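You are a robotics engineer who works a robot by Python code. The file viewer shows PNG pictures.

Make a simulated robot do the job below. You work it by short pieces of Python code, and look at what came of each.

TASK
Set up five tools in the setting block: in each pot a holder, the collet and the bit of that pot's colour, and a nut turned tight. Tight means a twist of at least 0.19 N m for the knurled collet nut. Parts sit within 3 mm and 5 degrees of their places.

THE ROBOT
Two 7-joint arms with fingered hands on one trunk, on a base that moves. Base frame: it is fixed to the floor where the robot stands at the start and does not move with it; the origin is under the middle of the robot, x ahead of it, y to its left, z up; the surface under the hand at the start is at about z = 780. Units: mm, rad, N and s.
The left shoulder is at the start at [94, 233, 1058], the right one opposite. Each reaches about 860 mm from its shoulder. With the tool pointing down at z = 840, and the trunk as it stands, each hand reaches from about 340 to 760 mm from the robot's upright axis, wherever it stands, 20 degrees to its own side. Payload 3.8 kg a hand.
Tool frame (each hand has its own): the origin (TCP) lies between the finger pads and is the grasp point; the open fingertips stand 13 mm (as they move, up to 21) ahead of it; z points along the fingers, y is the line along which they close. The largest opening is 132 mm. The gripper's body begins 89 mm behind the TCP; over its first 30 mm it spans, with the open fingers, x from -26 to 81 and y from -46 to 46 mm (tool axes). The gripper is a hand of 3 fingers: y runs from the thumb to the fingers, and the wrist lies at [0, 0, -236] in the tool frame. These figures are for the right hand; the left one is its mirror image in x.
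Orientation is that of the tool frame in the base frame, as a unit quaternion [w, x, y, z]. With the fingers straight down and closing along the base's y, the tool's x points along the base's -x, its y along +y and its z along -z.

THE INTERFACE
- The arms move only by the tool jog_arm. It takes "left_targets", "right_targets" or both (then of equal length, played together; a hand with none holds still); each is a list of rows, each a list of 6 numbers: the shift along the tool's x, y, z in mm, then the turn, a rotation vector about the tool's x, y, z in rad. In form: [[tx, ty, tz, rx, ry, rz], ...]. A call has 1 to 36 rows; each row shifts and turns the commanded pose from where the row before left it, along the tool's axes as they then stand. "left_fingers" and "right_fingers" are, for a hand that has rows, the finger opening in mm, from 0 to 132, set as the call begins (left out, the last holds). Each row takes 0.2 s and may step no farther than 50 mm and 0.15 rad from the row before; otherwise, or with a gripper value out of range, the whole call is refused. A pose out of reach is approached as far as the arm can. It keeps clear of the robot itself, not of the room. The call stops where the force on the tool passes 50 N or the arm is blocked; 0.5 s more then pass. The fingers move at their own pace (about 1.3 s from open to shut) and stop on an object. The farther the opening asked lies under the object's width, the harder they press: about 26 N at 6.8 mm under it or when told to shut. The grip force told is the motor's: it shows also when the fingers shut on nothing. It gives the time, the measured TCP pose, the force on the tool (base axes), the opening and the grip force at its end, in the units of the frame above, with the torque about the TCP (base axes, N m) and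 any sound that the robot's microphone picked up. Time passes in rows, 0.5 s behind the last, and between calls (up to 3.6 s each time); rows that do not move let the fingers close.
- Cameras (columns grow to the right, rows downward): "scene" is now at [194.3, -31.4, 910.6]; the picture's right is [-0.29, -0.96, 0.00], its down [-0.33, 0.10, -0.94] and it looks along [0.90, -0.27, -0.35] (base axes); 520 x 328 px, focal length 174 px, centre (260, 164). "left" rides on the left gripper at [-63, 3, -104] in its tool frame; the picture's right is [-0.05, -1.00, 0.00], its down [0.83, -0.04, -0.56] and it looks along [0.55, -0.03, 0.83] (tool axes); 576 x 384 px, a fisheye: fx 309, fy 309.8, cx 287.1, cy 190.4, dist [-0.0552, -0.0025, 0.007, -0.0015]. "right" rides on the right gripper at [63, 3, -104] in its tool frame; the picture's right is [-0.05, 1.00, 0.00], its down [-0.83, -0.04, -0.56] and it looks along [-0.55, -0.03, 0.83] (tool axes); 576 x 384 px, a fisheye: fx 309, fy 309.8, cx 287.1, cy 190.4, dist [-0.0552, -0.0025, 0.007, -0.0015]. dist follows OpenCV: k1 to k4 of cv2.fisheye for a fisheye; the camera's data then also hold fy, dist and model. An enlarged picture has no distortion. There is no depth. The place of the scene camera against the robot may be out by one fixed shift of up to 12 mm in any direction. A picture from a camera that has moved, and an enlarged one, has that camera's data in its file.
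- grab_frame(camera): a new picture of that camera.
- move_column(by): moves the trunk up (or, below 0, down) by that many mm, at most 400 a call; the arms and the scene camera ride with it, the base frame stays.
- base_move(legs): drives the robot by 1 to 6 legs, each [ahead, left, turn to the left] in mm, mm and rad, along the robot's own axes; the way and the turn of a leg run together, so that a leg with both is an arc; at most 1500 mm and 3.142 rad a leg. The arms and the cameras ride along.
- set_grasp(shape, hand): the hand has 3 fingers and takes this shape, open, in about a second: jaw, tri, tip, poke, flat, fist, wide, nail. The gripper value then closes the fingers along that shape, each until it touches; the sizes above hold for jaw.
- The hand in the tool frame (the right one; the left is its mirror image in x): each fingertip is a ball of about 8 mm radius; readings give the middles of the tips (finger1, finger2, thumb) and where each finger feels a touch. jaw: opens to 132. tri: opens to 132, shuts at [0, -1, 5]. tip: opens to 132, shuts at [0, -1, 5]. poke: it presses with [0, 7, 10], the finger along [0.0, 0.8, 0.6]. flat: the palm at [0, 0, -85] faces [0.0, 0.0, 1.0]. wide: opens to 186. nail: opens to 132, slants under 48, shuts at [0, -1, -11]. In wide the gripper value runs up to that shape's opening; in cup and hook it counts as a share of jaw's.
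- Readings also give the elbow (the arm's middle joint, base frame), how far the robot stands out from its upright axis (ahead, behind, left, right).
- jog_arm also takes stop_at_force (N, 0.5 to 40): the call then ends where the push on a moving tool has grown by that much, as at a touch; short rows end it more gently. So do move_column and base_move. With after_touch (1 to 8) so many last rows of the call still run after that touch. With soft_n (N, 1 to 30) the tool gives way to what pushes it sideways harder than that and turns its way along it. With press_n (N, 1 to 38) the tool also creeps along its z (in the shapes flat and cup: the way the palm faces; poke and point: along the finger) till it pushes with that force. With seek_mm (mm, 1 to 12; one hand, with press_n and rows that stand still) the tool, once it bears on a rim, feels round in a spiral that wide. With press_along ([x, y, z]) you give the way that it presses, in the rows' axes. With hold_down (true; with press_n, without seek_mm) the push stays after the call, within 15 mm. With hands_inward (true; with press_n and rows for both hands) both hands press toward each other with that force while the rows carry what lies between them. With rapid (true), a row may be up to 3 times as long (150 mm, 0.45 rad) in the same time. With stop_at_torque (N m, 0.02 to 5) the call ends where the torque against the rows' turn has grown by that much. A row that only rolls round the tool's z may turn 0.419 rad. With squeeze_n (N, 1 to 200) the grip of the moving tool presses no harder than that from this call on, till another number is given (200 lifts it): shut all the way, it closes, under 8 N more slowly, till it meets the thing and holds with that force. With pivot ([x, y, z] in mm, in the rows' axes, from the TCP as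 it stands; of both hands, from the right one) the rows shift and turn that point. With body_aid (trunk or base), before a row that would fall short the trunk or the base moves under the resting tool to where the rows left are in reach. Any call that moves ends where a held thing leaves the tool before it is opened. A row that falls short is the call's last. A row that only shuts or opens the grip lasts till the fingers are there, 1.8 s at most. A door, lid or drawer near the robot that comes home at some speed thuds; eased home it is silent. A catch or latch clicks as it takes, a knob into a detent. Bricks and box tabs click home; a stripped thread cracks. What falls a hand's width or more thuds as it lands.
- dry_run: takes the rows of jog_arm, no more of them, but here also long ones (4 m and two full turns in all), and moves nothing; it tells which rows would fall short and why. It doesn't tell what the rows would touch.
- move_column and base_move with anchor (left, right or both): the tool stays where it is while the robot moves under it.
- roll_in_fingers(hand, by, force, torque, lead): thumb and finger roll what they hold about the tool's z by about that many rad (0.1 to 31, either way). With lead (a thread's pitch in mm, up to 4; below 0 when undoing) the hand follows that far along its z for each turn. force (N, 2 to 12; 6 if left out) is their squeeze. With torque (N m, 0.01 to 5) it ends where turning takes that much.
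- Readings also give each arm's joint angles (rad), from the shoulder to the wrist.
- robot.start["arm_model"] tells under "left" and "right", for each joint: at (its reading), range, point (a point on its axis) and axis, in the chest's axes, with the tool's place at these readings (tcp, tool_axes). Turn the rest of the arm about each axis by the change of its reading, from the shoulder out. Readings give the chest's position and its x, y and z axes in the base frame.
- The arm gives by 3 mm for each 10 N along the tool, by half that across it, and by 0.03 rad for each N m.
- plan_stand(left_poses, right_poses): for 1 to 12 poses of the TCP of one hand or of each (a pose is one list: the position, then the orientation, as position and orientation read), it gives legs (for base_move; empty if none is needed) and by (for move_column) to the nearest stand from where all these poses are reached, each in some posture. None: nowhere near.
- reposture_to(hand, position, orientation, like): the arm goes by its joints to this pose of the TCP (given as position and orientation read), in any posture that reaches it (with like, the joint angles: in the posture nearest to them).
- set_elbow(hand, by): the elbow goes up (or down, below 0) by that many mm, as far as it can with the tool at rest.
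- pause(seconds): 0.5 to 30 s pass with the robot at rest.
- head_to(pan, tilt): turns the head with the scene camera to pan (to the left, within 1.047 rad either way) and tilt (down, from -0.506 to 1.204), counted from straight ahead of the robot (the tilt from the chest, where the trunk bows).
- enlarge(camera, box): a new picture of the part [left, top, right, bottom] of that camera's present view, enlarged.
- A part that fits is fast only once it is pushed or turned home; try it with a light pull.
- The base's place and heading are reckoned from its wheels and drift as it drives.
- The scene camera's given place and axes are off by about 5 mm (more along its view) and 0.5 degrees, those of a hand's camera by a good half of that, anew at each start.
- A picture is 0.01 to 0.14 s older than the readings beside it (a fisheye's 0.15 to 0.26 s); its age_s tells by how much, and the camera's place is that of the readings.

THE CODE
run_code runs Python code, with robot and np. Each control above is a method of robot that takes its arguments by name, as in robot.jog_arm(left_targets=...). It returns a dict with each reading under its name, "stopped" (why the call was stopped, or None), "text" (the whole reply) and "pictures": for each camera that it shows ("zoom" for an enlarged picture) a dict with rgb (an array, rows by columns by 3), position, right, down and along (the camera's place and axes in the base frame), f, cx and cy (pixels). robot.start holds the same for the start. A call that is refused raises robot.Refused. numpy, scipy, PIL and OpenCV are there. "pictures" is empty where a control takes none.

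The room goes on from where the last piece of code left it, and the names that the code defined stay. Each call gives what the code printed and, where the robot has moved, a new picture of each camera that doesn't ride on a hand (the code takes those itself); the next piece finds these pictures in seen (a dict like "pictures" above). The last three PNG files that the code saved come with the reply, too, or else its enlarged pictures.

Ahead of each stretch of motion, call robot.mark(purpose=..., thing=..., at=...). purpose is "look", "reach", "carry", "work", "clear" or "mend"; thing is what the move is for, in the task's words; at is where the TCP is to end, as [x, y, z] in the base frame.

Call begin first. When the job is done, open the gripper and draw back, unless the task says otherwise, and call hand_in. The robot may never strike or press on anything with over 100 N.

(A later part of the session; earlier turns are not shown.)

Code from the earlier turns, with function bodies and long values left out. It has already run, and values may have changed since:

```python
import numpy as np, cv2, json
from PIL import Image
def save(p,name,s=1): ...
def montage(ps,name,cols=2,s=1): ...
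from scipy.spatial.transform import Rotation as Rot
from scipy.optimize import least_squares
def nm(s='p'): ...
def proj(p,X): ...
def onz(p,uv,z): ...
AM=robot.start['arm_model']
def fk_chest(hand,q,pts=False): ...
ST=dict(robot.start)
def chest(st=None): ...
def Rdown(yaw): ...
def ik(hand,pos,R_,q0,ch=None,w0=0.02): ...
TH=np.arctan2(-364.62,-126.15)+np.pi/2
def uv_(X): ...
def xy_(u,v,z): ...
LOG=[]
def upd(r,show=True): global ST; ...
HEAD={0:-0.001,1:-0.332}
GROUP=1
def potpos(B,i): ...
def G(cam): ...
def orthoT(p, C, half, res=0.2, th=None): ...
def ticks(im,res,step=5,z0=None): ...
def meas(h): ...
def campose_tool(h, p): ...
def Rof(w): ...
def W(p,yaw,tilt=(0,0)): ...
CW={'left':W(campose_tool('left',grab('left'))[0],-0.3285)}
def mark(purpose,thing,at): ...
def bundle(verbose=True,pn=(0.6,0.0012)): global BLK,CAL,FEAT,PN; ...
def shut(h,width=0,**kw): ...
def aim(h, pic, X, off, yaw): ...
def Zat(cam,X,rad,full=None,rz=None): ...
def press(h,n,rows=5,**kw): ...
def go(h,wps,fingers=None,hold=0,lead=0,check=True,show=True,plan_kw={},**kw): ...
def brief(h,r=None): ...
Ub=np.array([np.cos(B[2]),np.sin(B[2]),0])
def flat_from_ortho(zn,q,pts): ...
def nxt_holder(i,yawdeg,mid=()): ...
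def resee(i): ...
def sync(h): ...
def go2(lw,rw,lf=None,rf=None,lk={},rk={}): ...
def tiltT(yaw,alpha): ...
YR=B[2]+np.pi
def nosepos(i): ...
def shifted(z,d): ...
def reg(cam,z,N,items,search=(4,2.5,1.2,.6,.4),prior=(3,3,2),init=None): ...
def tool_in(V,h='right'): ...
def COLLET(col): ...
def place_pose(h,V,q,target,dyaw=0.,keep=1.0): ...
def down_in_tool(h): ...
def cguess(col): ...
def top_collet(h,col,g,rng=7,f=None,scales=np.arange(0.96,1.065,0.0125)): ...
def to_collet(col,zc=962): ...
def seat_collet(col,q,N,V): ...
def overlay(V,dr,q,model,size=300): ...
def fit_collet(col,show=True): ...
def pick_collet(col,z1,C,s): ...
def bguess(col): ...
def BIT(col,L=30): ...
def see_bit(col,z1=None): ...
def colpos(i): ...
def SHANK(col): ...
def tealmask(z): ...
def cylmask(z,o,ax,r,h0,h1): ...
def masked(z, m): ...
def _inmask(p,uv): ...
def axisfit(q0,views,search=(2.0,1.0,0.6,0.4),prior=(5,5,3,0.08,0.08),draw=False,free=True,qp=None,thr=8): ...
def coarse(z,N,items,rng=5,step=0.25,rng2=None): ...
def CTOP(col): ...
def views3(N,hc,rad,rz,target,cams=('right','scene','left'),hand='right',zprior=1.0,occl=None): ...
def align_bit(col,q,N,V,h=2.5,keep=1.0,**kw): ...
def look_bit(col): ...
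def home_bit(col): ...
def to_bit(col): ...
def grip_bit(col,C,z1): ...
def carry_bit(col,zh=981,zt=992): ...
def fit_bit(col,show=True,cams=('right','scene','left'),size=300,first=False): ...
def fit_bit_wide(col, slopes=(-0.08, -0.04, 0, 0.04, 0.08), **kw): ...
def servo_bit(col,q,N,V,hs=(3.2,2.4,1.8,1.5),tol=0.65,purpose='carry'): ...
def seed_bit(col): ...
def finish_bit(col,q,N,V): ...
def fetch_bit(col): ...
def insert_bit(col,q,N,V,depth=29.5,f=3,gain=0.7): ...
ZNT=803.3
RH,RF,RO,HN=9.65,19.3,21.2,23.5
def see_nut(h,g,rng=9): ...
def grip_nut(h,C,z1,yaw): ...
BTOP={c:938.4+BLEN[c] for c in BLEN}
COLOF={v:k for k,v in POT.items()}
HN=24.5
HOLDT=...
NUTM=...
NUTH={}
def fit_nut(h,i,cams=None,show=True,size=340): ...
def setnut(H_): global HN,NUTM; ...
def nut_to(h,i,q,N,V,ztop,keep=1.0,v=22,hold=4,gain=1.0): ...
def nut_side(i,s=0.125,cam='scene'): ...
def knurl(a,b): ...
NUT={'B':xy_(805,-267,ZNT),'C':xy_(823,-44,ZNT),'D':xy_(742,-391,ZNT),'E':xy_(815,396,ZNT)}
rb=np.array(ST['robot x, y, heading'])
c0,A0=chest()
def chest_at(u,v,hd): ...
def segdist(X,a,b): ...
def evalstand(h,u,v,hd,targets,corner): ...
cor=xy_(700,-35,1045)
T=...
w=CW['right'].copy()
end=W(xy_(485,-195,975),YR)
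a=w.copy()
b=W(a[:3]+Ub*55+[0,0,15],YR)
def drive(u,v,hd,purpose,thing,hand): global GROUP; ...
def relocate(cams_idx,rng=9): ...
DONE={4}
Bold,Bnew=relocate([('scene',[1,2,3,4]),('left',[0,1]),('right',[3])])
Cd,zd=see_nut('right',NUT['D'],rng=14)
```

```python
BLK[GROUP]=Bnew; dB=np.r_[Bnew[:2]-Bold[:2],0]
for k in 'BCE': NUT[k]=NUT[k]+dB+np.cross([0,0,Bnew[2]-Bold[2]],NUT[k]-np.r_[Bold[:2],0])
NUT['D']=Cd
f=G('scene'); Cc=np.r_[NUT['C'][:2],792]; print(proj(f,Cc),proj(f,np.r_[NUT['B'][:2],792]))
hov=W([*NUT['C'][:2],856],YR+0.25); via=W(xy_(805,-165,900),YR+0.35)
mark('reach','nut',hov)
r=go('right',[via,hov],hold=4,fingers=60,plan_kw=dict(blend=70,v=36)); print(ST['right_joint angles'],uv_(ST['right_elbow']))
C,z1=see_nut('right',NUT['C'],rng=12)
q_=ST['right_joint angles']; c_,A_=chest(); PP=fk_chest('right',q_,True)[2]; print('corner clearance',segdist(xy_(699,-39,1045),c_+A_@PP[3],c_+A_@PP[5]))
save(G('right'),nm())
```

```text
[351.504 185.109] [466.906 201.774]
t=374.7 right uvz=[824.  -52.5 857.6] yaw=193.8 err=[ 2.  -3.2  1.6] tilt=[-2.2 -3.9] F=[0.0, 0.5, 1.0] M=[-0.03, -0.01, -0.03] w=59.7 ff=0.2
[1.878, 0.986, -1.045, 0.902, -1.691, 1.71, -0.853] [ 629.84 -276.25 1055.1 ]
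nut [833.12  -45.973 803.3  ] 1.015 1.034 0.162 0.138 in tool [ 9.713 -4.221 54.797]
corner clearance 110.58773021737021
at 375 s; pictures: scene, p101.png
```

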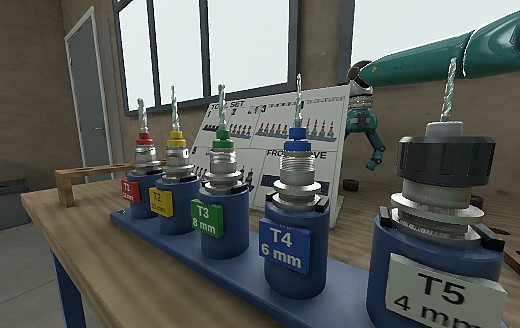

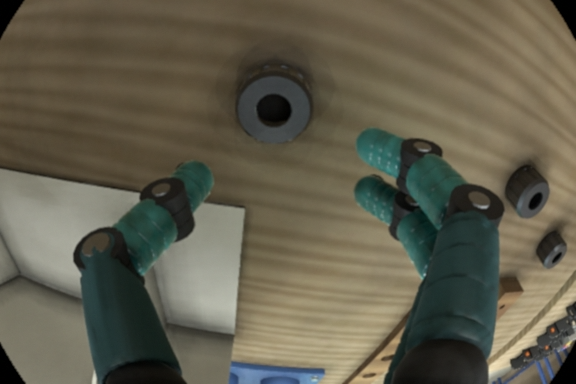

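```python
C,z1=see_nut('right',C,rng=6); NUT['B']=see_nut('right',NUT['B']+xy_(9,0,0),rng=14)[0]
def grip_nut(h,C,z1,yaw):
    sx=1.0 if h=='right' else 0
    tg=aim(h,z1,C,[sx*0.5,1.0,-3.5],yaw); up=tg.copy(); up[2]+=26
    mark('reach','nut',tg); go(h,[up,tg],fingers=58,plan_kw=dict(v=20))
    shut(h,0,squeeze_n=15); assert 30<ST[h+'_grip_width']<44
def carry_nut(h,i,yaw,vias,zup=900):
    sync(h); up=CW[h].copy(); up[2]=zup; hov=W(colpos(i)-Rdown(yaw)@[1.0,0.6,0],yaw); hov[2]=BTOP[COLOF[i]]+23+9
    mids=[W(xy_(u,v,z if z else hov[2]+3),y) for u,v,z,y in vias]
    mark('carry','nut',hov); go(h,[up,*mids,hov],hold=5,plan_kw=dict(blend=[35]+[60]*len(mids)))
    return fit_nut(h,i)
assert abs(uv_(C)[0]-835)<6
grip_nut('right',C,z1,CW['right'][3])
YS=YR+0.25
q,N,V=carry_nut('right',1,YS,[(790,-170,900,YS),(520,-130,1030,YS),(485,120,0,YS)],zup=850)
```

```text
nut [834.137 -45.106 803.3  ] 1.008 1.003 0.026 0.024 in tool [10.908 -4.817 54.804]
nut [ 814.123 -278.059  803.3  ] 1.001 0.997 0.062 0.076 in tool [-64.536 216.487  54.304]
t=376.0 right uvz=[832.1 -41.2 798.6] yaw=193.8 err=[ 2.1 -0.1  0.8] tilt=[-2.1 -1.9] F=[0.1, 0.3, -0.4] M=[0.01, 0.03, 0.0] w=58.7 ff=0.0
t=377.5 right uvz=[832.3 -41.4 798.9] yaw=193.8 err=[ 2.2 -0.3  1.1] tilt=[-2.1 -1.9] F=[0.0, 0.3, -0.2] M=[0.01, -0.02, 0.0] w=35.3 ff=9.6
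   > right_touch: [[9.1, 22.5, 5.3], [-8.3, 19.1, 5.5], [0.5, -19.6, 3.6]]
   tips [[12.5, 26.9, 5.2], [-11.8, 23.8, 5.3], [0.1, -26.4, 3.5]]
t=382.9 right uvz=[ 424.5  164.2 1033.9] yaw=194.2 err=[ 2.6 -2.4  0.5] tilt=[4.1 1.8] F=[-0.1, -0.5, -0.6] M=[-0.02, -0.03, -0.01] w=33.6 ff=14.2
   > right_touch: [[9.0, 22.1, 5.3], [-7.5, 19.5, 5.0], [-0.1, -19.1, 3.0]]
  reg right [ 2.01  1.11 -0.12] 0.083;  reg scene [-0.42  0.39 -0.72] 0.083;  reg left [ 2.9  -1.38  1.07] 0.115;
   hand only [ -0.323  -3.888 126.826] [ 0.033 -0.036]
top-nose [  0.38  -3.64 127.47] bottom [ -0.746  -2.982 100.97 ] slope [ 0.042 -0.025] b [ 0.06  0.12  0.07 -0.08 -0.03 -0.03 -0.05  0.1   0.05] e 0.069 in tool [ 1.421  2.312 -5.699] [ 0.031  0.029 -1.   ]
at 383 s; pictures: scene, p102.png
```

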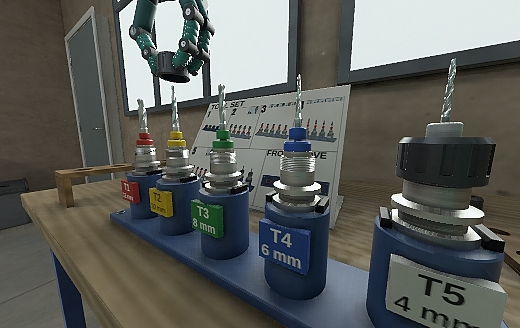

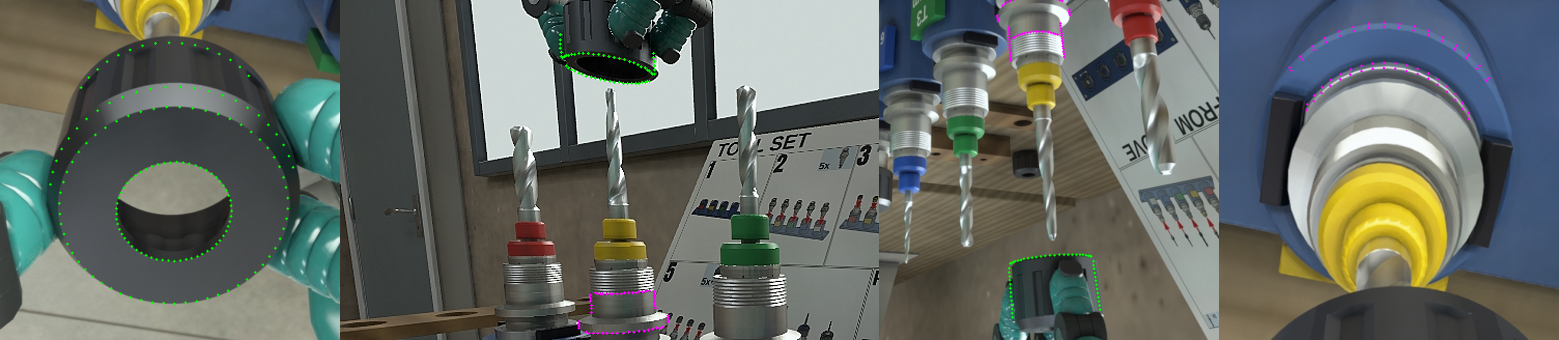

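```python
def set_nut(h,i,q,N,V):
    nut_to(h,i,q,N,V,37)
    q,N,V=fit_nut(h,i,show=False); d=q[:3]-N
    assert np.hypot(*d[:2])<3 and 31<d[2]<42
    nut_to(h,i,q,N,V,HN-1,keep=0.6,v=5,hold=0,gain=0.75) if np.hypot(*d[:2])<0.9 else nut_to(h,i,q,N,V,HN+1.5,keep=0.6,v=5,hold=0,gain=0.75)
    mark('work','nut',CW[h][:3]-[0,0,5]); press(h,5,9,soft_n=1.5,press_along=down_in_tool(h))
    save(nut_side(i,0.16),nm())
set_nut('right',1,q,N,V)
```

```text
t=385.2 right uvz=[422.3 168.6 945.2] yaw=193.9 err=[ 0.9 -0.9  2.4] tilt=[-29.4 -30.7] F=[-0.7, 0.4, -1.7] M=[-0.02, 0.01, 0.0] w=33.9 ff=15.1
   > right_touch: [[9.1, 21.9, 5.3], [-8.2, 18.6, 4.8], [0.3, -18.8, 3.5]]
  reg right [0.59 1.76 0.02] 0.085;  reg scene [-0.73 -0.25 -0.64] 0.078;  reg left [ 2.81 -1.45  1.27] 0.071;
   hand only [-0.342  0.539 39.031] [-0.022  0.012]
top-nose [-0.647  0.49  38.354] bottom [ 0.099  0.401 11.854] slope [-0.028  0.003] b [ 0.03  0.12  0.43  0.26 -0.04  0.01 -0.04  0.14] e 0.063 in tool [ 1.957  2.292 -6.387] [ 0.004  0.016 -1.   ]
t=386.5 right uvz=[425.7 166.9 931.8] yaw=193.9 err=[ 3.3 -3.2  1.8] tilt=[-24.5 -10.9] F=[-0.3, -0.2, -0.8] M=[0.0, 0.04, 0.02] w=33.9 ff=15.5
   > right_touch: [[9.5, 22.6, 5.0], [-8.7, 18.8, 4.5], [-0.3, -18.5, 4.0]]
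t=388.5 right uvz=[422.7 167.6 926.7] yaw=194.0 err=[ 0.7 -1.5 -3.3] tilt=[-24.5 -10.9] F=[-1.2, -0.4, 3.4] M=[0.03, 0.01, 0.03] w=33.9 ff=15.2
   > right_touch: [[8.7, 22.0, 5.1], [-9.7, 18.9, 5.2], [-0.7, -18.8, 4.0]]
   mean [-1.53, 0.18, 1.97]
at 389 s; pictures: scene, p103.png
```

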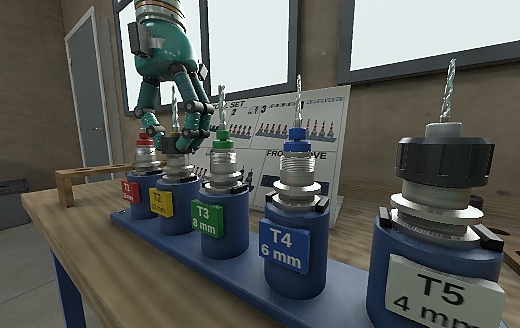

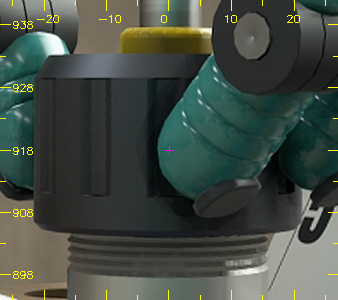

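```python
def screw(h,i,square=True):
    if square:
        t,a=NUTH[i]; w=CW[h].copy(); c=w[:3]+Rof(w)@t; y=w[3]
        tg=W(c-Rdown(y)@[0.5 if h=='right' else -0.5,1.0,-3.6],y); tg[2]+=1.0
        mark('work','nut',tg); go(h,[tg],fingers=50,lead=1,plan_kw=dict(v=4,wv=0.03,acc=1))
    mark('work','nut',CW[h][:3]-[0,0,4.6])
    r=upd(robot.roll_in_fingers(hand=h,by=24,force=8,torque=0.27,lead=1.5)); brief(h,r); sync(h)
    return r
r=screw('right',1); print(ST['right_joint angles']); save(nut_side(1,0.16),nm())
```

```text
t=390.3 right uvz=[425.7 166.6 928.1] yaw=194.0 err=[ 1.2 -0.6 -2.5] tilt=[-2.2 -3.9] F=[0.8, -0.1, -0.2] M=[-0.01, 0.01, -0.02] w=49.6 ff=0.1
t=451.4 right uvz=[424.5 167.1 922.3] yaw=24.0 err=[ 0.2  0.2 -8.3] tilt=[-8.  -0.3] F=[-0.8, -0.1, 0.4] M=[-0.01, 0.01, 0.0] w=44.9 ff=0.1
   > fingers rolled: 18.675
   > strokes: 7
[2.667, 0.45, -1.897, 1.374, -0.852, 1.258, 3.011]
at 451 s; pictures: scene, p104.png
```

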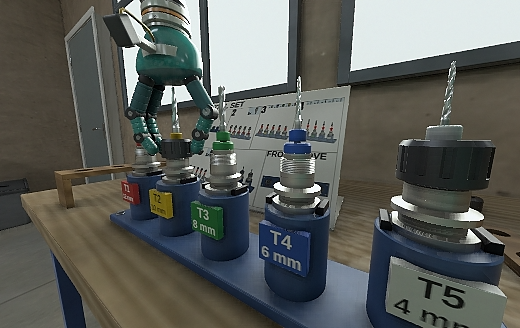

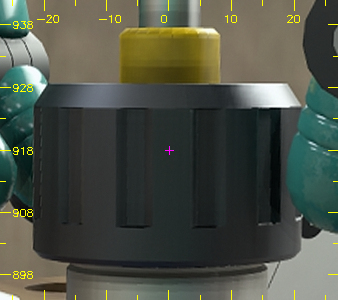

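```python
print('\n'.join(l for l in r['text'].split('\n') if not l.startswith('left'))); print(r['stopped']); print(CW['right'],np.degrees(CW['right'][3]-TH))
```

```text
time_s: 451.4
right_position: [455.8, 19.1, 922.3]
right_orientation: [0.0, -0.043, 0.999, -0.004]
right_contact_force: [-0.8, -0.1, 0.4]
right_mean force: [0.0, -0.03, 0.21]
right_moment: [-0.01, 0.01, 0.0]
right_grip_width: 44.9
right_finger_force: 0.1
right_shape: tip
right_fingertips: [[12.7, 30.4, 6.3], [-11.8, 31.2, 4.9], [-0.6, -32.9, 4.0]]
right_joint angles: [2.667, 0.45, -1.897, 1.374, -0.852, 1.258, 3.011]
right_elbow: [421.0, -269.1, 1232.8]
trunk travel left (down, up): [-349.0, 133.0]
robot x, y, heading: [26.5, -218.2, 0.296]
stands out: [569.0, 280.0, 588.0, 299.0]
chest position: [71.6, -200.0, 1049.3]
chest axes: [[0.8353, 0.2579, -0.4855], [-0.295, 0.9555, 0.0], [0.4639, 0.1432, 0.8743]]
head pan, tilt: [-0.082, 0.15]
fingers rolled: 18.675
strokes: 7
None
[456.465  19.27  922.588   0.085  -0.009  -0.002] 23.98206975484808
at 451 s; pictures: none, as the robot has not moved
```

```python
mark('work','nut',CW['right'][:3])
r=upd(robot.roll_in_fingers(hand='right',by=6,force=8,torque=0.27,lead=1.5)); brief('right',r); sync('right'); print(ST['right_joint angles'])
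save(nut_side(1,0.16),nm())
```

```text
t=473.1 right uvz=[426.2 166.  920.8] yaw=162.3 err=[ 0.5 -1.8 -1.8] tilt=[-6.3 -0. ] F=[0.9, 0.0, 0.6] M=[-0.02, -0.01, 0.0] w=45.1 ff=0.1
   > fingers rolled: 0.314
   > strokes: 2
   > stopped: the twist at the wrist rose to the torque asked for
[2.409, 0.487, -1.506, 1.375, -1.203, 1.506, 0.749]
at 473 s; pictures: scene, p105.png
```

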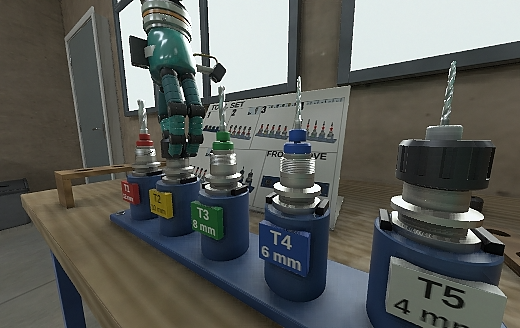

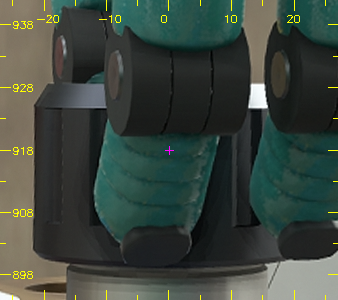

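```python
DONE.add(1)
def leave_to_nut(h,key,vias,yaw):
    w=CW[h].copy(); sx=1 if h=='right' else -1
    a=w.copy(); a[2]=956; a[4:]=0; xdir=Rdown(w[3])[:,0]; xdir=xdir*np.sign(xdir@Ub)
    assert abs(xdir@Ub)>0.7
    b=W(a[:3]+xdir*58+[0,0,16],w[3]); hov=W([*NUT[key][:2],856],yaw)
    mark('clear','nut',b); r=upd(robot.jog_arm(**{h+'_targets':[[0.]*6],h+'_fingers':58.}))
    mids=[W(xy_(u,v,z),yaw) for u,v,z in vias]; pre=hov.copy(); pre[2]=900
    mark('reach','nut',hov); go(h,[a,b,*mids,pre,hov],hold=4,plan_kw=dict(blend=[14,22]+[70]*len(mids)+[35]))
    print(ST[h+'_joint angles']); C,z1=see_nut(h,NUT[key],rng=10); return C,z1
C,z1=leave_to_nut('right','B',[(500,-140,965)],YS)
save(ticks(orthoT(z1,C,26,0.25),0.25),nm())
```

```text
t=478.8 right uvz=[ 814.9 -279.8  857.5] yaw=193.5 err=[ 0.1 -1.8  1.5] tilt=[0.1 2. ] F=[-0.3, -0.6, -0.3] M=[0.01, -0.03, 0.03] w=56.9 ff=0.0
[1.951, 1.667, -1.524, 1.426, -1.321, 1.459, -0.995]
nut [ 812.21  -273.691  803.3  ] 1.011 1.006 0.017 0.018 in tool [ 1.853 -5.915 54.031]
at 479 s; pictures: scene, p106.png
```

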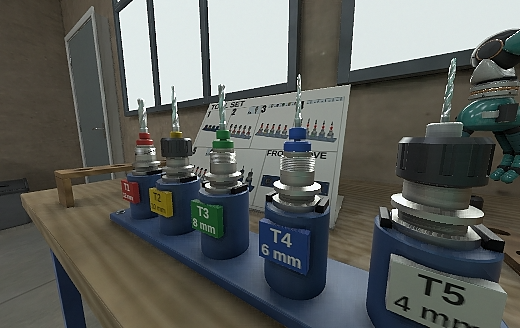

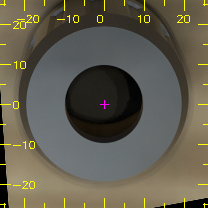

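```python
def scalefix(C,z,s): return z['position']+(C-z['position'])/s
grip_nut('right',scalefix(C,z1,1.005),z1,YS)
q,N,V=carry_nut('right',2,YS,[(520,-130,1020,YS)],zup=880)
```

```text
t=480.1 right uvz=[ 814.1 -270.8  798.5] yaw=193.5 err=[ 0.1  0.1 -0.8] tilt=[0.2 4. ] F=[0.1, -0.2, 0.7] M=[0.02, 0.0, 0.01] w=56.9 ff=0.0
t=481.8 right uvz=[ 814.3 -270.9  798.4] yaw=193.5 err=[ 0.3 -0.1 -0.9] tilt=[0.1 2. ] F=[1.5, 0.5, 0.1] M=[0.02, -0.01, -0.01] w=33.9 ff=14.8
   > right_touch: [[7.5, 21.6, 5.3], [-8.8, 20.3, 4.6], [1.2, -17.6, 4.3]]
   tips [[11.4, 25.3, 5.0], [-11.6, 24.3, 5.1], [0.0, -25.4, 3.4]]
t=486.5 right uvz=[ 418.    69.8 1020.4] yaw=193.9 err=[-2.2  0.1 -2. ] tilt=[-3.9  2.2] F=[-0.2, 0.6, -1.1] M=[0.02, -0.04, -0.02] w=33.9 ff=15.3
   > right_touch: [[7.5, 22.2, 4.2], [-8.7, 20.0, 4.7], [-0.1, -17.2, 4.2]]
  reg right [ 2.2   2.03 -0.05] 0.074;  reg scene [-0.47  0.3  -0.53] 0.096;  reg left [ 2.73 -0.98  0.84] 0.078;
   hand only [ -5.923  -5.176 115.13 ] [ 0.011 -0.015]
top-nose [ -5.959  -5.165 115.011] bottom [-5.719 -4.855 88.511] slope [-0.009 -0.012] b [ 0.07  0.12  0.42  0.21  0.02 -0.11  0.06  0.12  0.07] e 0.07 in tool [-0.051  2.469 -6.016] [-0.014  0.008 -1.   ]
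at 487 s; pictures: scene, p107.png
```

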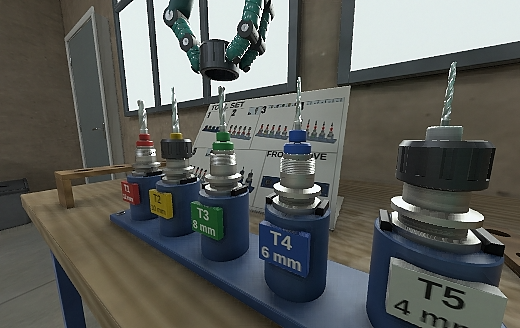

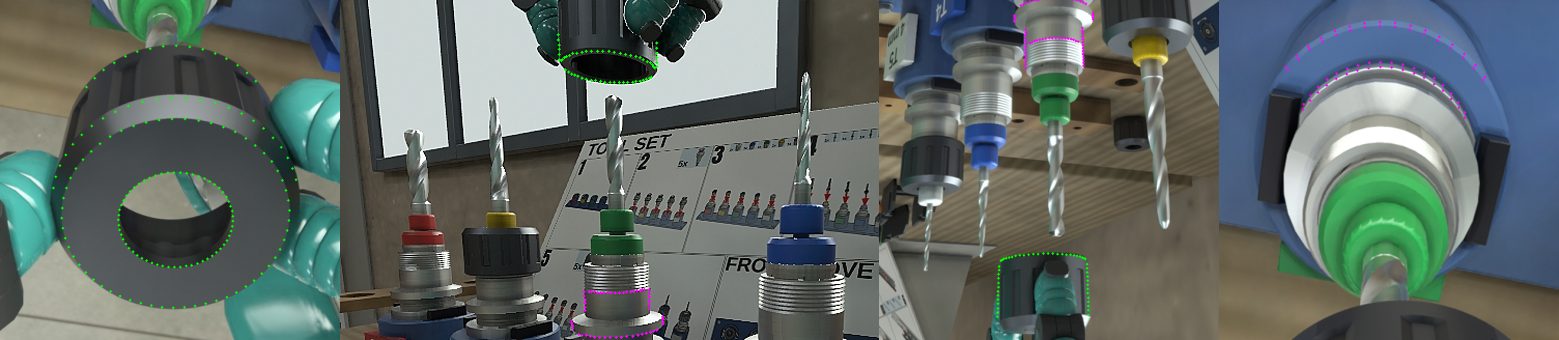

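```python
set_nut('right',2,q,N,V)
```

```text
t=488.6 right uvz=[424.1  75.7 943.3] yaw=194.0 err=[-1.6  0.8 -1.1] tilt=[-13.6   8.6] F=[-0.4, 0.6, -1.7] M=[0.01, 0.02, -0.02] w=33.9 ff=15.4
   > right_touch: [[8.6, 22.1, 5.3], [-8.8, 19.6, 5.3], [0.1, -18.3, 3.8]]
  reg right [ 2.36  1.62 -0.08] 0.053;  reg scene [-0.45  0.23 -0.49] 0.057;  reg left [ 3.15 -2.13  0.51] 0.114;
   hand only [ 1.325  0.953 38.611] [-0.007 -0.002]
top-nose [ 1.091  0.921 38.17 ] bottom [ 1.258  1.036 11.67 ] slope [-0.006 -0.004] b [-0.01  0.05  0.35  0.09  0.07  0.02  0.17  0.02] e 0.057 in tool [ 0.237  2.484 -6.438] [-0.013  0.015 -1.   ]
t=489.9 right uvz=[422.4  73.7 933.5] yaw=193.9 err=[-2.9 -0.2 -0.7] tilt=[-13.4  14.6] F=[-0.2, -0.7, -1.1] M=[0.0, 0.02, 0.01] w=34.0 ff=14.8
   > right_touch: [[8.6, 21.9, 5.7], [-9.6, 20.2, 4.7], [0.3, -18.9, 4.0]]
t=491.9 right uvz=[424.6  73.7 927.7] yaw=193.9 err=[-0.8 -0.9 -6.5] tilt=[-11.4  14.5] F=[-0.7, 1.7, 2.9] M=[0.0, -0.02, 0.03] w=33.9 ff=14.8
   > right_touch: [[7.7, 21.4, 5.4], [-9.0, 19.4, 4.7], [-0.4, -19.1, 4.0]]
   mean [-0.31, 1.13, 1.62]
at 492 s; pictures: scene, p108.png
```

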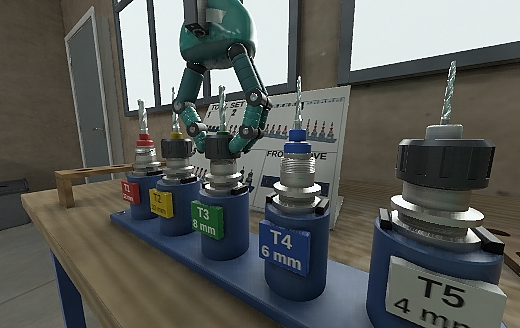

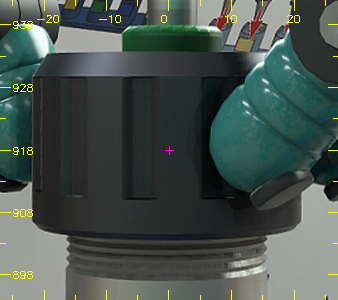

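```python
def screw_all(h,i,square=False):
    r=screw(h,i,square); tot=r['fingers rolled']
    if not r['stopped'] and 'twist' not in r['text'] and tot>8:
        mark('work','nut',CW[h][:3])
        r=upd(robot.roll_in_fingers(hand=h,by=max(3.0,23-tot),force=8,torque=0.27,lead=1.5)); brief(h,r); sync(h); tot+=r['fingers rolled']
    print('total',tot,ST[h+'_joint angles']); save(nut_side(i,0.16),nm()); return r
r=screw_all('right',2)
```

```text
t=577.8 right uvz=[425.3  65.9 923.7] yaw=131.4 err=[-1.9 -7.6 -4. ] tilt=[-23.2  22.8] F=[0.2, 0.1, 0.4] M=[0.0, 0.0, 0.03] w=47.8 ff=0.0
   > fingers rolled: 19.862
   > strokes: 10
   > stopped: the twist at the wrist rose to the torque asked for
total 19.862 [2.11, 0.681, -1.101, 1.813, -1.381, 1.778, 1.539]
at 578 s; pictures: scene, p109.png
```

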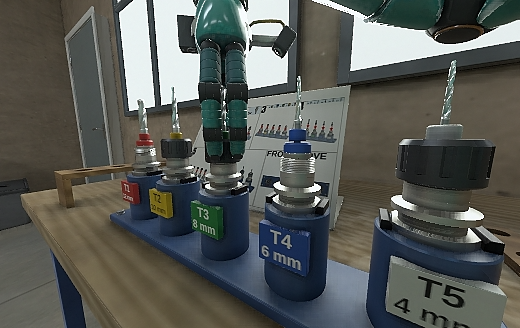

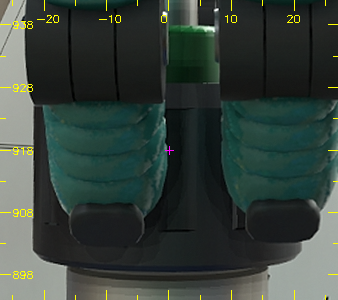

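```python
def nut_in_hand(h,i):
    f=G(h); p,R_=campose_tool(h,f); g=np.r_[nosepos(i)[:2],929.0]; zn=Zat(h,g-[0,0,8],30,f); zn['mask']=tealmask(zn)
    M=[('c',19.1,0,-150,150,0),('c',21.1,-3.3,-75,75,0),('c',21.2,-HN,-50,50,0),('c',RH,0,-100,100,0)]
    c0=coarse(zn,g,M,rng=6,step=0.2); q,b,e,_=axisfit(np.r_[c0,0,0],[(zn,M)],search=(.8,.5,.3),free=False,prior=(3,3,1,.003,.003),thr=3)
    print('nut',uv_(q[:3]-g),round(e,3),'in tool',R_.T@(q[:3]-p)); return q[:3],zn
def check_twist(h,i,yaw=None,limit=0.24):
    C,zn=nut_in_hand(h,i); y=CW[h][3] if yaw is None else yaw
    tg=aim(h,zn,C,[0.5 if h=='right' else -0.5,1.0,-5],y); tg[4:]=0
    mark('work','nut',tg)
    if np.linalg.norm((tg-CW[h])[:2])>2.5 or yaw is not None: go(h,[tg],fingers=52,plan_kw=dict(v=5,wv=0.12,acc=1))
    shut(h,0,squeeze_n=20); i1=nut_side(i)
    r=upd(robot.jog_arm(**{h+'_targets':[[0,0,0,0,0,0.012]]*30},stop_at_torque=limit)); brief(h,r); sync(h); i2=nut_side(i)
    print('knurl',knurl(i1,i2)); save(np.hstack([i1[80:340],i2[80:340]]),nm())
check_twist('right',2,yaw=CW['right'][3]+0.6)
```

```text
nut [2.615 3.358 0.784] 0.048 in tool [-5.414 -2.747 -6.017]
t=579.3 right uvz=[424.4  73.2 924.9] yaw=165.8 err=[ 0.4 -1.6  0.1] tilt=[-3.1 -3.3] F=[0.9, -0.4, -0.3] M=[0.03, 0.0, 0.02] w=51.5 ff=0.0
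t=580.7 right uvz=[424.1  73.4 924.6] yaw=165.7 err=[ 0.2 -1.3 -0.2] tilt=[-1.9  0.6] F=[-0.1, 0.7, -0.6] M=[-0.04, 0.02, 0.02] w=35.6 ff=20.0
   > right_touch: [[9.5, 19.4, 5.0], [-8.3, 20.8, 4.7], [1.3, -19.8, 3.6]]
   tips [[11.9, 25.1, 4.7], [-11.7, 23.6, 4.9], [0.0, -26.8, 4.0]]
t=585.0 right uvz=[424.6  72.5 925. ] yaw=159.3 err=[ 0.4 -2.3  0.2] tilt=[-0.7 -1.9] F=[1.1, -1.1, 0.3] M=[-0.08, 0.03, 0.2] w=34.6 ff=19.9
   > right_touch: [[8.9, 19.7, 5.0], [-7.9, 19.9, 5.4], [-1.4, -20.4, 3.4]]
   > stopped in row 11 (right hand): the torque grew by the amount asked; the commanded pose is now the measured one
knurl -0.08333333333333333
at 585 s; pictures: scene, p110.png
```

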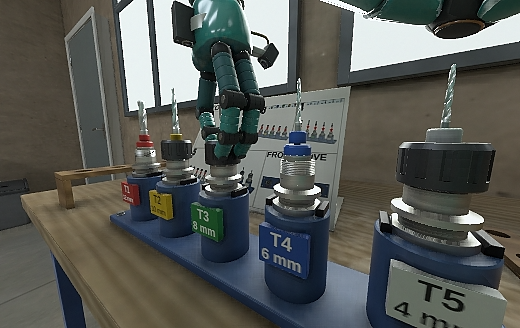

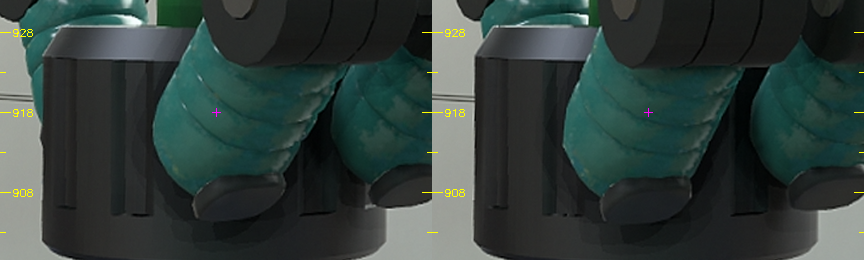

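```python
im=np.array(Image.open('p110.png')).astype(np.float32); a=im[70:200,:432].mean((0,2)); b=im[70:200,432:].mean((0,2))
for lo,hi in((50,128),(95,130)):
    c=[np.corrcoef(a[lo:hi],b[lo+s:hi+s])[0,1] for s in range(-8,9)]; print(lo,hi,np.argmax(c)-8,round(max(c),3))
print([ (l['time_s'],l['right_moment']) for l in LOG[-3:]])
g=np.clip((im-10)*3.5,0,255).astype(np.uint8); save(np.vstack([g[30:240,30:400],g[30:240,462:832]]),nm())
```

```text
50 128 -1 0.826
95 130 0 0.91
[(579.3, [0.03, 0.0, 0.02]), (580.7, [-0.04, 0.02, 0.02]), (585.0, [-0.08, 0.03, 0.2])]
at 585 s; pictures: p111.png
```

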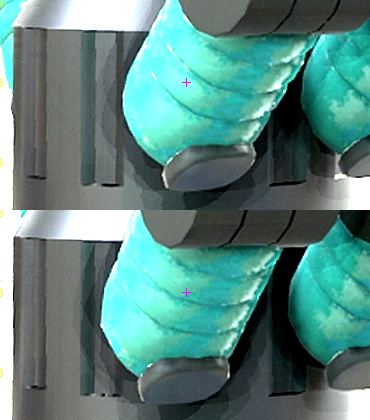

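```python
DONE.add(2)
C,z1=leave_to_nut('right','D',[(505,-140,965)],YS)
assert np.linalg.norm((C-NUT['D'])[:2])<9
grip_nut('right',scalefix(C,z1,1.003),z1,YS)
def carry_nut(h,i,yaw,vias,zup=900,off=(0,0,0)):
    sync(h); up=CW[h].copy(); up[2]=zup; hov=W(colpos(i)+off-Rdown(yaw)@[0.5,2.0,0],yaw); hov[2]=BTOP[COLOF[i]]+23+9
    mids=[W(xy_(u,v,z if z else hov[2]+3),y) for u,v,z,y in vias]
    mark('carry','nut',hov); go(h,[up,*mids,hov],hold=5,plan_kw=dict(blend=[35]+[60]*len(mids)))
    return fit_nut(h,i,size=300)
q,N,V=carry_nut('right',3,YS,[(515,-120,1015,YS)],zup=880,off=xy_(2,1.5,0))
```

```text
t=590.8 right uvz=[ 749.8 -403.9  856.4] yaw=193.6 err=[-2.2 -1.3  0.4] tilt=[0.1 2. ] F=[-0.2, 0.1, 0.5] M=[0.04, -0.01, 0.0] w=57.6 ff=0.0
[1.503, 2.07, -1.239, 1.724, -1.225, 1.325, -1.129]
nut [ 747.714 -396.976  803.3  ] 1.018 1.012 0.017 0.021 in tool [ 1.322 -5.389 54.538]
t=592.2 right uvz=[ 747.8 -396.9  798. ] yaw=193.5 err=[-3.3 -0.3 -0.4] tilt=[0.1 2. ] F=[0.3, 1.2, -0.6] M=[0.04, 0.05, -0.02] w=57.6 ff=0.1
t=593.9 right uvz=[ 747.7 -396.9  798.1] yaw=193.6 err=[-3.4 -0.2 -0.3] tilt=[-0.  0.] F=[0.4, 0.4, -0.5] M=[0.0, -0.02, -0.01] w=34.9 ff=10.3
   > right_touch: [[10.1, 20.9, 4.1], [-9.8, 17.5, 4.4], [0.9, -19.3, 3.6]]
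   tips [[11.5, 27.1, 5.6], [-11.6, 23.6, 4.6], [0.8, -26.0, 3.7]]
t=598.4 right uvz=[ 420.7  -21.1 1016.8] yaw=194.0 err=[0.1 0.8 0.4] tilt=[-2.1 -1.9] F=[-0.5, -0.6, -1.8] M=[0.01, 0.02, 0.01] w=34.6 ff=15.0
   > right_touch: [[9.9, 20.8, 4.5], [-8.5, 18.3, 4.9], [-0.1, -18.9, 4.3]]
  reg right [2.87 2.75 0.13] 0.074;  reg scene [-0.24 -0.25 -0.33] 0.078;  reg left [ 3.35 -1.4   0.69] 0.131;
   hand only [ -1.197   0.798 108.681] [0.02  0.003]
top-nose [ -0.577   0.887 111.058] bottom [-0.542  0.931 84.558] slope [-0.001 -0.002] b [-0.2  -0.    0.33 -0.19  0.03 -0.11 -0.03 -0.   -0.01] e 0.08 in tool [ 2.533  1.154 -5.565] [-0.     0.001 -1.   ]
at 598 s; pictures: scene, p112.png
```

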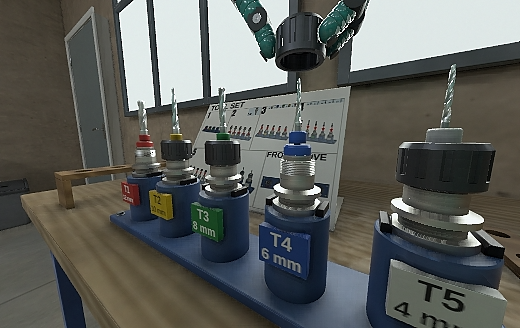

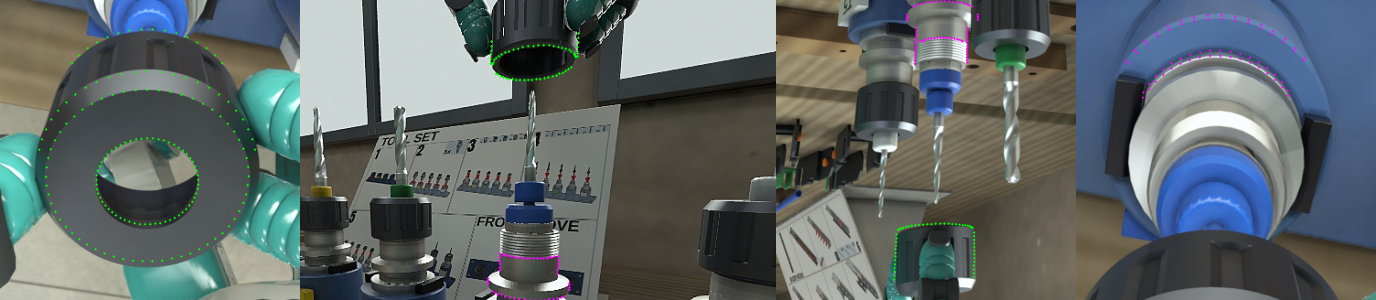

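```python
NUTH.pop(3)
def set_nut(h,i,q,N,V):
    nut_to(h,i,q,N,V,37)
    q,N,V=fit_nut(h,i,show=True,size=220); d=q[:3]-N
    assert np.hypot(*d[:2])<3 and 31<d[2]<42
    nut_to(h,i,q,N,V,HN-1,keep=0.6,v=5,hold=0,gain=0.75) if np.hypot(*d[:2])<0.9 else nut_to(h,i,q,N,V,HN+1.5,keep=0.6,v=5,hold=0,gain=0.75)
    mark('work','nut',CW[h][:3]-[0,0,5]); press(h,5,9,soft_n=1.5,press_along=down_in_tool(h))
    save(nut_side(i,0.16),nm())
set_nut('right',3,q,N,V)
```

```text
t=600.5 right uvz=[424.  -21.  942.7] yaw=194.0 err=[3.  0.8 0.4] tilt=[-2.1 -1.9] F=[-0.3, -0.1, -1.4] M=[-0.02, 0.01, 0.01] w=34.5 ff=14.8
   > right_touch: [[10.0, 21.1, 5.3], [-8.9, 17.9, 5.6], [-0.5, -19.7, 4.6]]
  reg right [1.49 2.15 0.21] 0.088;  reg scene [ 0.45 -0.06 -0.4 ] 0.064;  reg left [ 3.31 -1.47  0.57] 0.1;
   hand only [ 0.578  1.305 34.793] [ 0.019 -0.042]
top-nose [ 0.306  1.793 32.984] bottom [-1.648  2.947  6.484] slope [ 0.074 -0.044] b [ 0.01  0.27  0.   -0.01  0.05  0.01  0.08 -0.02] e 0.115 in tool [ 0.265  0.566 -2.609] [ 0.063  0.061 -1.   ]
t=601.6 right uvz=[423.4 -24.2 935.6] yaw=193.9 err=[ 1.9 -0.7 -1.7] tilt=[-39.5 -32.2] F=[0.4, 0.5, -2.5] M=[0.02, 0.04, -0.04] w=34.5 ff=15.6
   > right_touch: [[10.2, 20.7, 4.9], [-8.8, 18.2, 5.2], [-0.4, -18.2, 4.3]]
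t=603.5 right uvz=[422.7 -24.3 933.5] yaw=193.9 err=[ 1.2 -0.6 -3.8] tilt=[-39.6 -34.2] F=[0.0, 0.7, 4.2] M=[0.03, 0.02, -0.01] w=34.5 ff=15.2
   > right_touch: [[9.6, 21.2, 5.7], [-9.2, 17.8, 5.1], [-0.2, -19.4, 3.9]]
   mean [0.15, 0.39, 2.4]
at 604 s; pictures: scene, p113.png, p114.png
```

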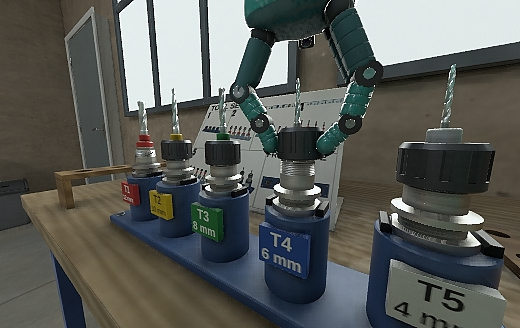

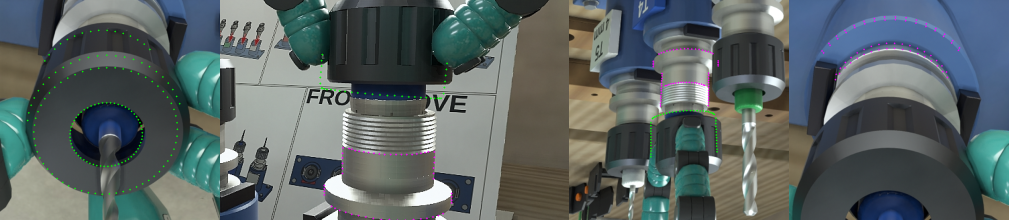

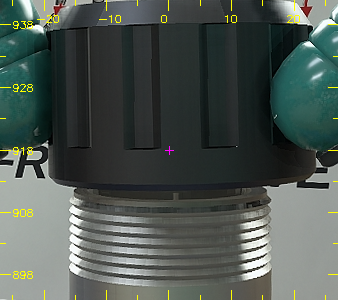

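```python
r=upd(robot.pause(seconds=0.5))
def fit_nut(h,i,cams=None,show=True,size=300,tz=None):
    other='left' if h=='right' else 'right'; cams=cams or (h,'scene',other); role={h:'hand','scene':'scene',other:'side'}
    N=nosepos(i); f=G(h); p,R_=campose_tool(h,f)
    t,a=NUTH.get(i,(np.array([0.5,1.5,-5.5]),np.array([0,0.015,-1.]))); a3=R_@a; q=np.r_[p+R_@t,a3[:2]/a3[2]]; q0=q.copy()
    zn=Zat(h,q[:3]-[0,0,8],30,f); zn['mask']=tealmask(zn); g=coarse(zn,q,NUTM['hand'],rng=3.5,step=0.16); q[:3]=onz(zn,proj(zn,g),q[2])
    V={}; dr={}; hz=q[2]-N[2]
    for cam in cams:
        if cam==h:
            z=Zat(cam,N-[0,0,38],36,f,rz=20); z['mask']=tealmask(z)|cylmask(z,q[:3],[q[3],q[4],1],21.8,-HN-.5,0)
        else:
            z=Zat(cam,N+[0,0,(hz-36)/2],28,None,rz=(hz+40)/2); z['mask']=tealmask(z)
        zz=dict(z)
        if cam!=h: zz['mask']=z['mask']|cylmask(z,q[:3],[q[3],q[4],1],22,-HN-1,0)
        T=HOLDT[role[cam]]; c0=coarse(zz,N,T,rng=3 if cam=='scene' else 4.5,rng2=1.0 if cam=='scene' else 4.5 if cam==h else 3,step=0.2)
        qq,b,e,ims=axisfit(np.r_[c0,0,0],[(zz,T)],search=(.7,.45,.3),prior=(1.5,1.5,0.7,1e-4,1e-4),free=False,draw=True,qp=np.r_[N,0,0])
        print('  reg',cam,np.round(uv_(qq[:3]-N),2),round(e,3),end=';'); V[cam]=shifted(z,N-qq[:3]); dr[cam]=ims[0]
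        if cam==h: zn=shifted(zn,N-qq[:3]); q[:3]+=N-qq[:3]
    M={c:NUTM[role[c]] for c in cams}
    if q[2]-HN<V['scene']['position'][2]+6: M['scene']=M['scene'][:2]
    V[h]=zn; reg_im=dr[h]; dr[h]=zn['rgb']
    gs=coarse(V['scene'],q,M['scene'],rng=2.5,rng2=3.5,step=0.2); print('\n   scene says',uv_(gs-q[:3])); q[:3]=onz(zn,proj(zn,q[:3]),gs[2])
    qp=q.copy()
    q,b,e,_=axisfit(q,[(V[c],M[c]) for c in cams],search=(1.0,.7,.5),free=False,prior=(1.5,1.5,0.6,.012,.012),thr=3)
    q,b,e,_=axisfit(q,[(V[c],M[c]) for c in cams],search=(.45,.35),prior=(1.5,1.5,.6,.015,.015),thr=3,qp=qp)
    p,R_=tool_in(V,h); NUTH[i]=(R_.T@(q[:3]-p),R_.T@np.r_[q[3:],1]); bot=q[:3]-np.r_[q[3:],1]*HN
    print('top-nose',uv_(q[:3]-N),'bottom',uv_(bot-N),'slope',uv_(np.r_[q[3:],0])[:2],'b',np.round(b,2),'e',round(e,3),'in tool',*NUTH[i])
    if show:
        V2=dict(V); V2['reg']=zn; dr['reg']=reg_im; overlay(V2,dr,q,M,size)
    return q,N,V
NUTH[3]=(np.array([1.5,1.2,-6.0]),np.array([0,0.005,-1.]))
q,N,V=fit_nut('right',3)
```

```text
reg right [1.82 1.64 0.31] 0.089;  reg scene [ 0.45 -0.15 -0.38] 0.055;  reg left [ 3.35 -1.3   0.71] 0.142;
   scene says [ 0.136 -0.482  0.699]
top-nose [ 1.443 -0.637 28.897] bottom [ 2.023 -1.112  2.397] slope [-0.022  0.018] b [0.07 0.2  0.12 0.11 0.09 0.01 0.17 0.06] e 0.064 in tool [ 2.856  1.245 -7.304] [ 0.019  0.012 -1.   ]
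at 604 s; pictures: scene, p115.png
```

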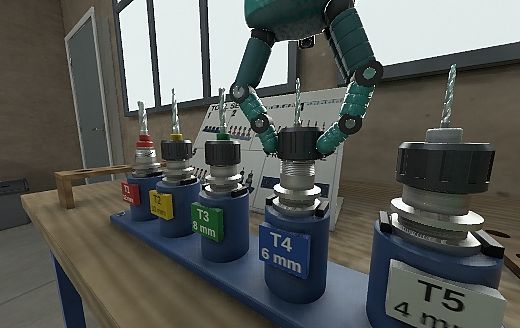

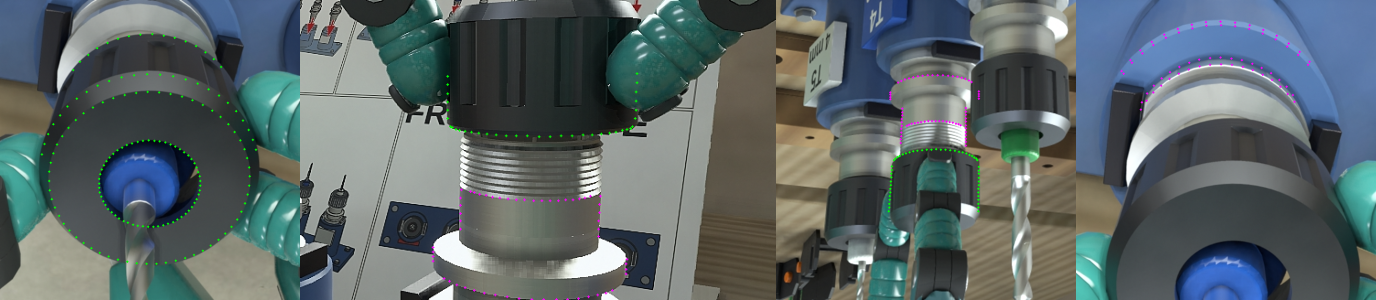

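```python
sync('right')
tg=place_pose('right',V,q,N+[0,0,30.5]); a=CW['right'].copy(); a[2]+=3.0; tg[2]+=1.3
mark('mend','nut',tg); go('right',[a,tg],plan_kw=dict(v=4,wv=0.03,acc=1,blend=1))
press('right',5,10,soft_n=1.5,press_along=down_in_tool('right'))
save(nut_side(3,0.16),nm())
```

```text
t=605.0 right uvz=[422.  -23.  933.4] yaw=193.9 err=[ 3.1 -1.  -3.3] tilt=[-14.6 -13.4] F=[0.3, -0.1, -1.3] M=[0.0, 0.02, -0.01] w=34.5 ff=14.8
   > right_touch: [[9.6, 20.9, 5.7], [-8.4, 18.1, 5.6], [-0.7, -20.2, 3.7]]
t=607.2 right uvz=[421.1 -23.1 925.4] yaw=193.8 err=[  2.2  -0.8 -11.3] tilt=[-14.8 -17.3] F=[-1.0, 1.1, 4.6] M=[0.03, -0.03, 0.03] w=34.6 ff=15.1
   > right_touch: [[11.2, 21.2, 5.1], [-9.2, 17.9, 4.9], [1.0, -18.7, 4.0]]
   mean [-0.73, 0.62, 0.93]
at 607 s; pictures: scene, p116.png
```

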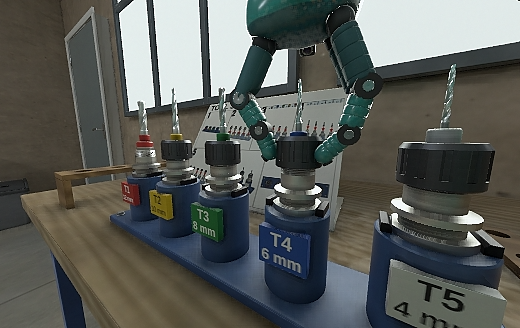

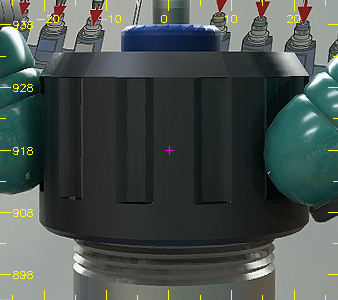

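```python
r=screw_all('right',3,square=True)
```

```text
t=609.0 right uvz=[424.  -23.2 928.9] yaw=193.9 err=[ 0.5 -0.6 -1.3] tilt=[-6.   0.3] F=[0.0, 0.1, 0.0] M=[0.02, -0.01, 0.02] w=49.7 ff=0.1
t=694.1 right uvz=[425.9 -25.3 921.3] yaw=146.6 err=[ 1.6 -3.3 -8.9] tilt=[-12.5   1.7] F=[0.8, 0.8, 0.4] M=[0.02, 0.01, -0.03] w=48.1 ff=0.1
   > fingers rolled: 19.687
   > strokes: 10
   > stopped: the twist at the wrist rose to the torque asked for
total 19.687 [1.918, 0.833, -0.887, 2.176, -1.358, 1.892, 1.442]
at 694 s; pictures: scene, p117.png
```

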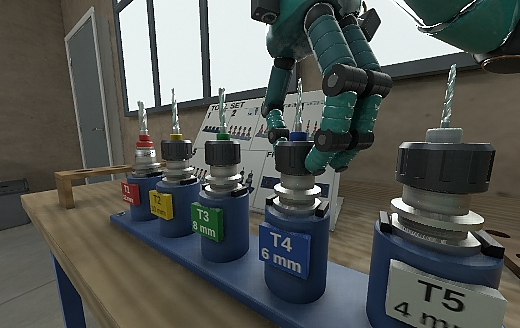

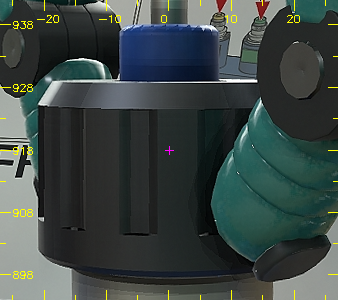

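```python
check_twist('right',3); DONE.add(3)
im=np.array(Image.open(sorted(__import__('glob').glob('p1??.png'))[-1])).astype(np.float32); a=im[70:200,:432].mean((0,2)); b=im[70:200,432:].mean((0,2))
c=[np.corrcoef(a[60:200],b[60+s:200+s])[0,1] for s in range(-8,9)]; print('knurl px',np.argmax(c)-8,round(max(c),3))
rb=np.array(ST['robot x, y, heading']); c0,A0=chest(); print(uv_([rb[0],rb[1],0]),np.degrees(rb[2]-TH),uv_(NUT['E']))
E=NUT['E']+xy_(8,0,0); corL=xy_(691,383,1045)
T=[('E800',np.r_[E[:2],800],TH),('E880',np.r_[E[:2],880],TH),('T1_922',np.r_[nosepos(0)[:2],922],TH),('T1_1030',np.r_[nosepos(0)[:2],1030],TH)]
evalstand('left',100,440,np.radians(-30),T,corL)
evalstand('left',115,400,np.radians(-25),T,corL)
for h in('left','right'):
    d=Rot.from_rotvec([0,0,-rb[2]]).apply(meas(h)[0]-[rb[0],rb[1],0]); e=Rot.from_rotvec([0,0,-rb[2]]).apply(np.array(ST[h+'_elbow'])-[rb[0],rb[1],0]); print(h,d.round(),e.round())
```

```text
nut [3.52  3.303 0.639] 0.019 in tool [-2.505 -2.112 -8.35 ]
t=695.1 right uvz=[424.5 -21.1 926.2] yaw=146.8 err=[ 0.9 -0.6  1.6] tilt=[-2.7  3.6] F=[-0.1, -1.1, -0.5] M=[0.02, -0.03, 0.0] w=51.7 ff=0.0
t=696.6 right uvz=[424.6 -21.1 925.8] yaw=146.6 err=[ 1.  -0.7  1.2] tilt=[-2.7  3.6] F=[-0.3, -1.3, 0.3] M=[0.01, -0.03, 0.01] w=35.1 ff=15.5
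   > right_touch: [[9.3, 20.8, 4.9], [-7.3, 19.8, 4.9], [-1.1, -19.6, 3.5]]
   tips [[11.8, 25.2, 5.4], [-12.0, 23.9, 5.4], [0.1, -26.0, 4.6]]
t=699.0 right uvz=[424.8 -21.3 925.8] yaw=142.8 err=[ 1.1 -0.9  1.2] tilt=[-1.8  0.9] F=[-0.1, 0.2, -0.8] M=[-0.02, 0.06, 0.21] w=33.7 ff=20.0
   > right_touch: [[9.1, 21.0, 4.8], [-9.1, 18.4, 5.2], [0.2, -19.2, 5.2]]
   > stopped in row 8 (right hand): the torque grew by the amount asked; the commanded pose is now the measured one
knurl -0.10714285714285714
knurl px -1 0.755
[  96.386 -197.543    0.   ] 36.043975129480636 [815.337 389.972 803.3  ]
stand 100 440 -30.0 shoulder [ 301.  598. 1060.]
   E800 [ 1.8   1.06 -1.19  1.07 -1.59  1.55 -0.63] 0.0 elbow [ 625.  613. 1044.] corner 104
   E880 [ 1.95  1.09 -1.21  1.05 -1.53  1.68 -0.64] 0.0 elbow [ 624.  610. 1084.] corner 120
   T1_922 [ 2.34  0.82 -1.37  2.05 -1.23  1.49  0.69] 0.0 elbow [ 590.  508. 1173.] corner 198
   T1_1030 [ 2.29  0.74 -0.97  1.88 -1.14  1.88  0.71] 0.0 elbow [ 587.  490. 1165.] corner 192
stand 115 400 -25.0 shoulder [ 301.  575. 1060.]
   E800 [ 1.81  1.04 -1.21  1.14 -1.59  1.55 -0.63] 0.0 elbow [ 623.  612. 1044.] corner 103
   E880 [ 1.95  1.07 -1.21  1.12 -1.53  1.68 -0.64] 0.0 elbow [ 622.  609. 1084.] corner 119
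   T1_922 [ 2.42  0.81 -1.42  2.14 -1.18  1.41  0.68] 0.0 elbow [ 588.  508. 1195.] corner 211
   T1_1030 [ 2.32  0.74 -0.97  1.96 -1.09  1.84  0.72] 0.0 elbow [ 592.  490. 1175.] corner 195
left [497. 426. 997.] [ 208.  525. 1145.]
right [369. -51. 926.] [ 399. -341. 1096.]
at 699 s; pictures: scene, p118.png
```

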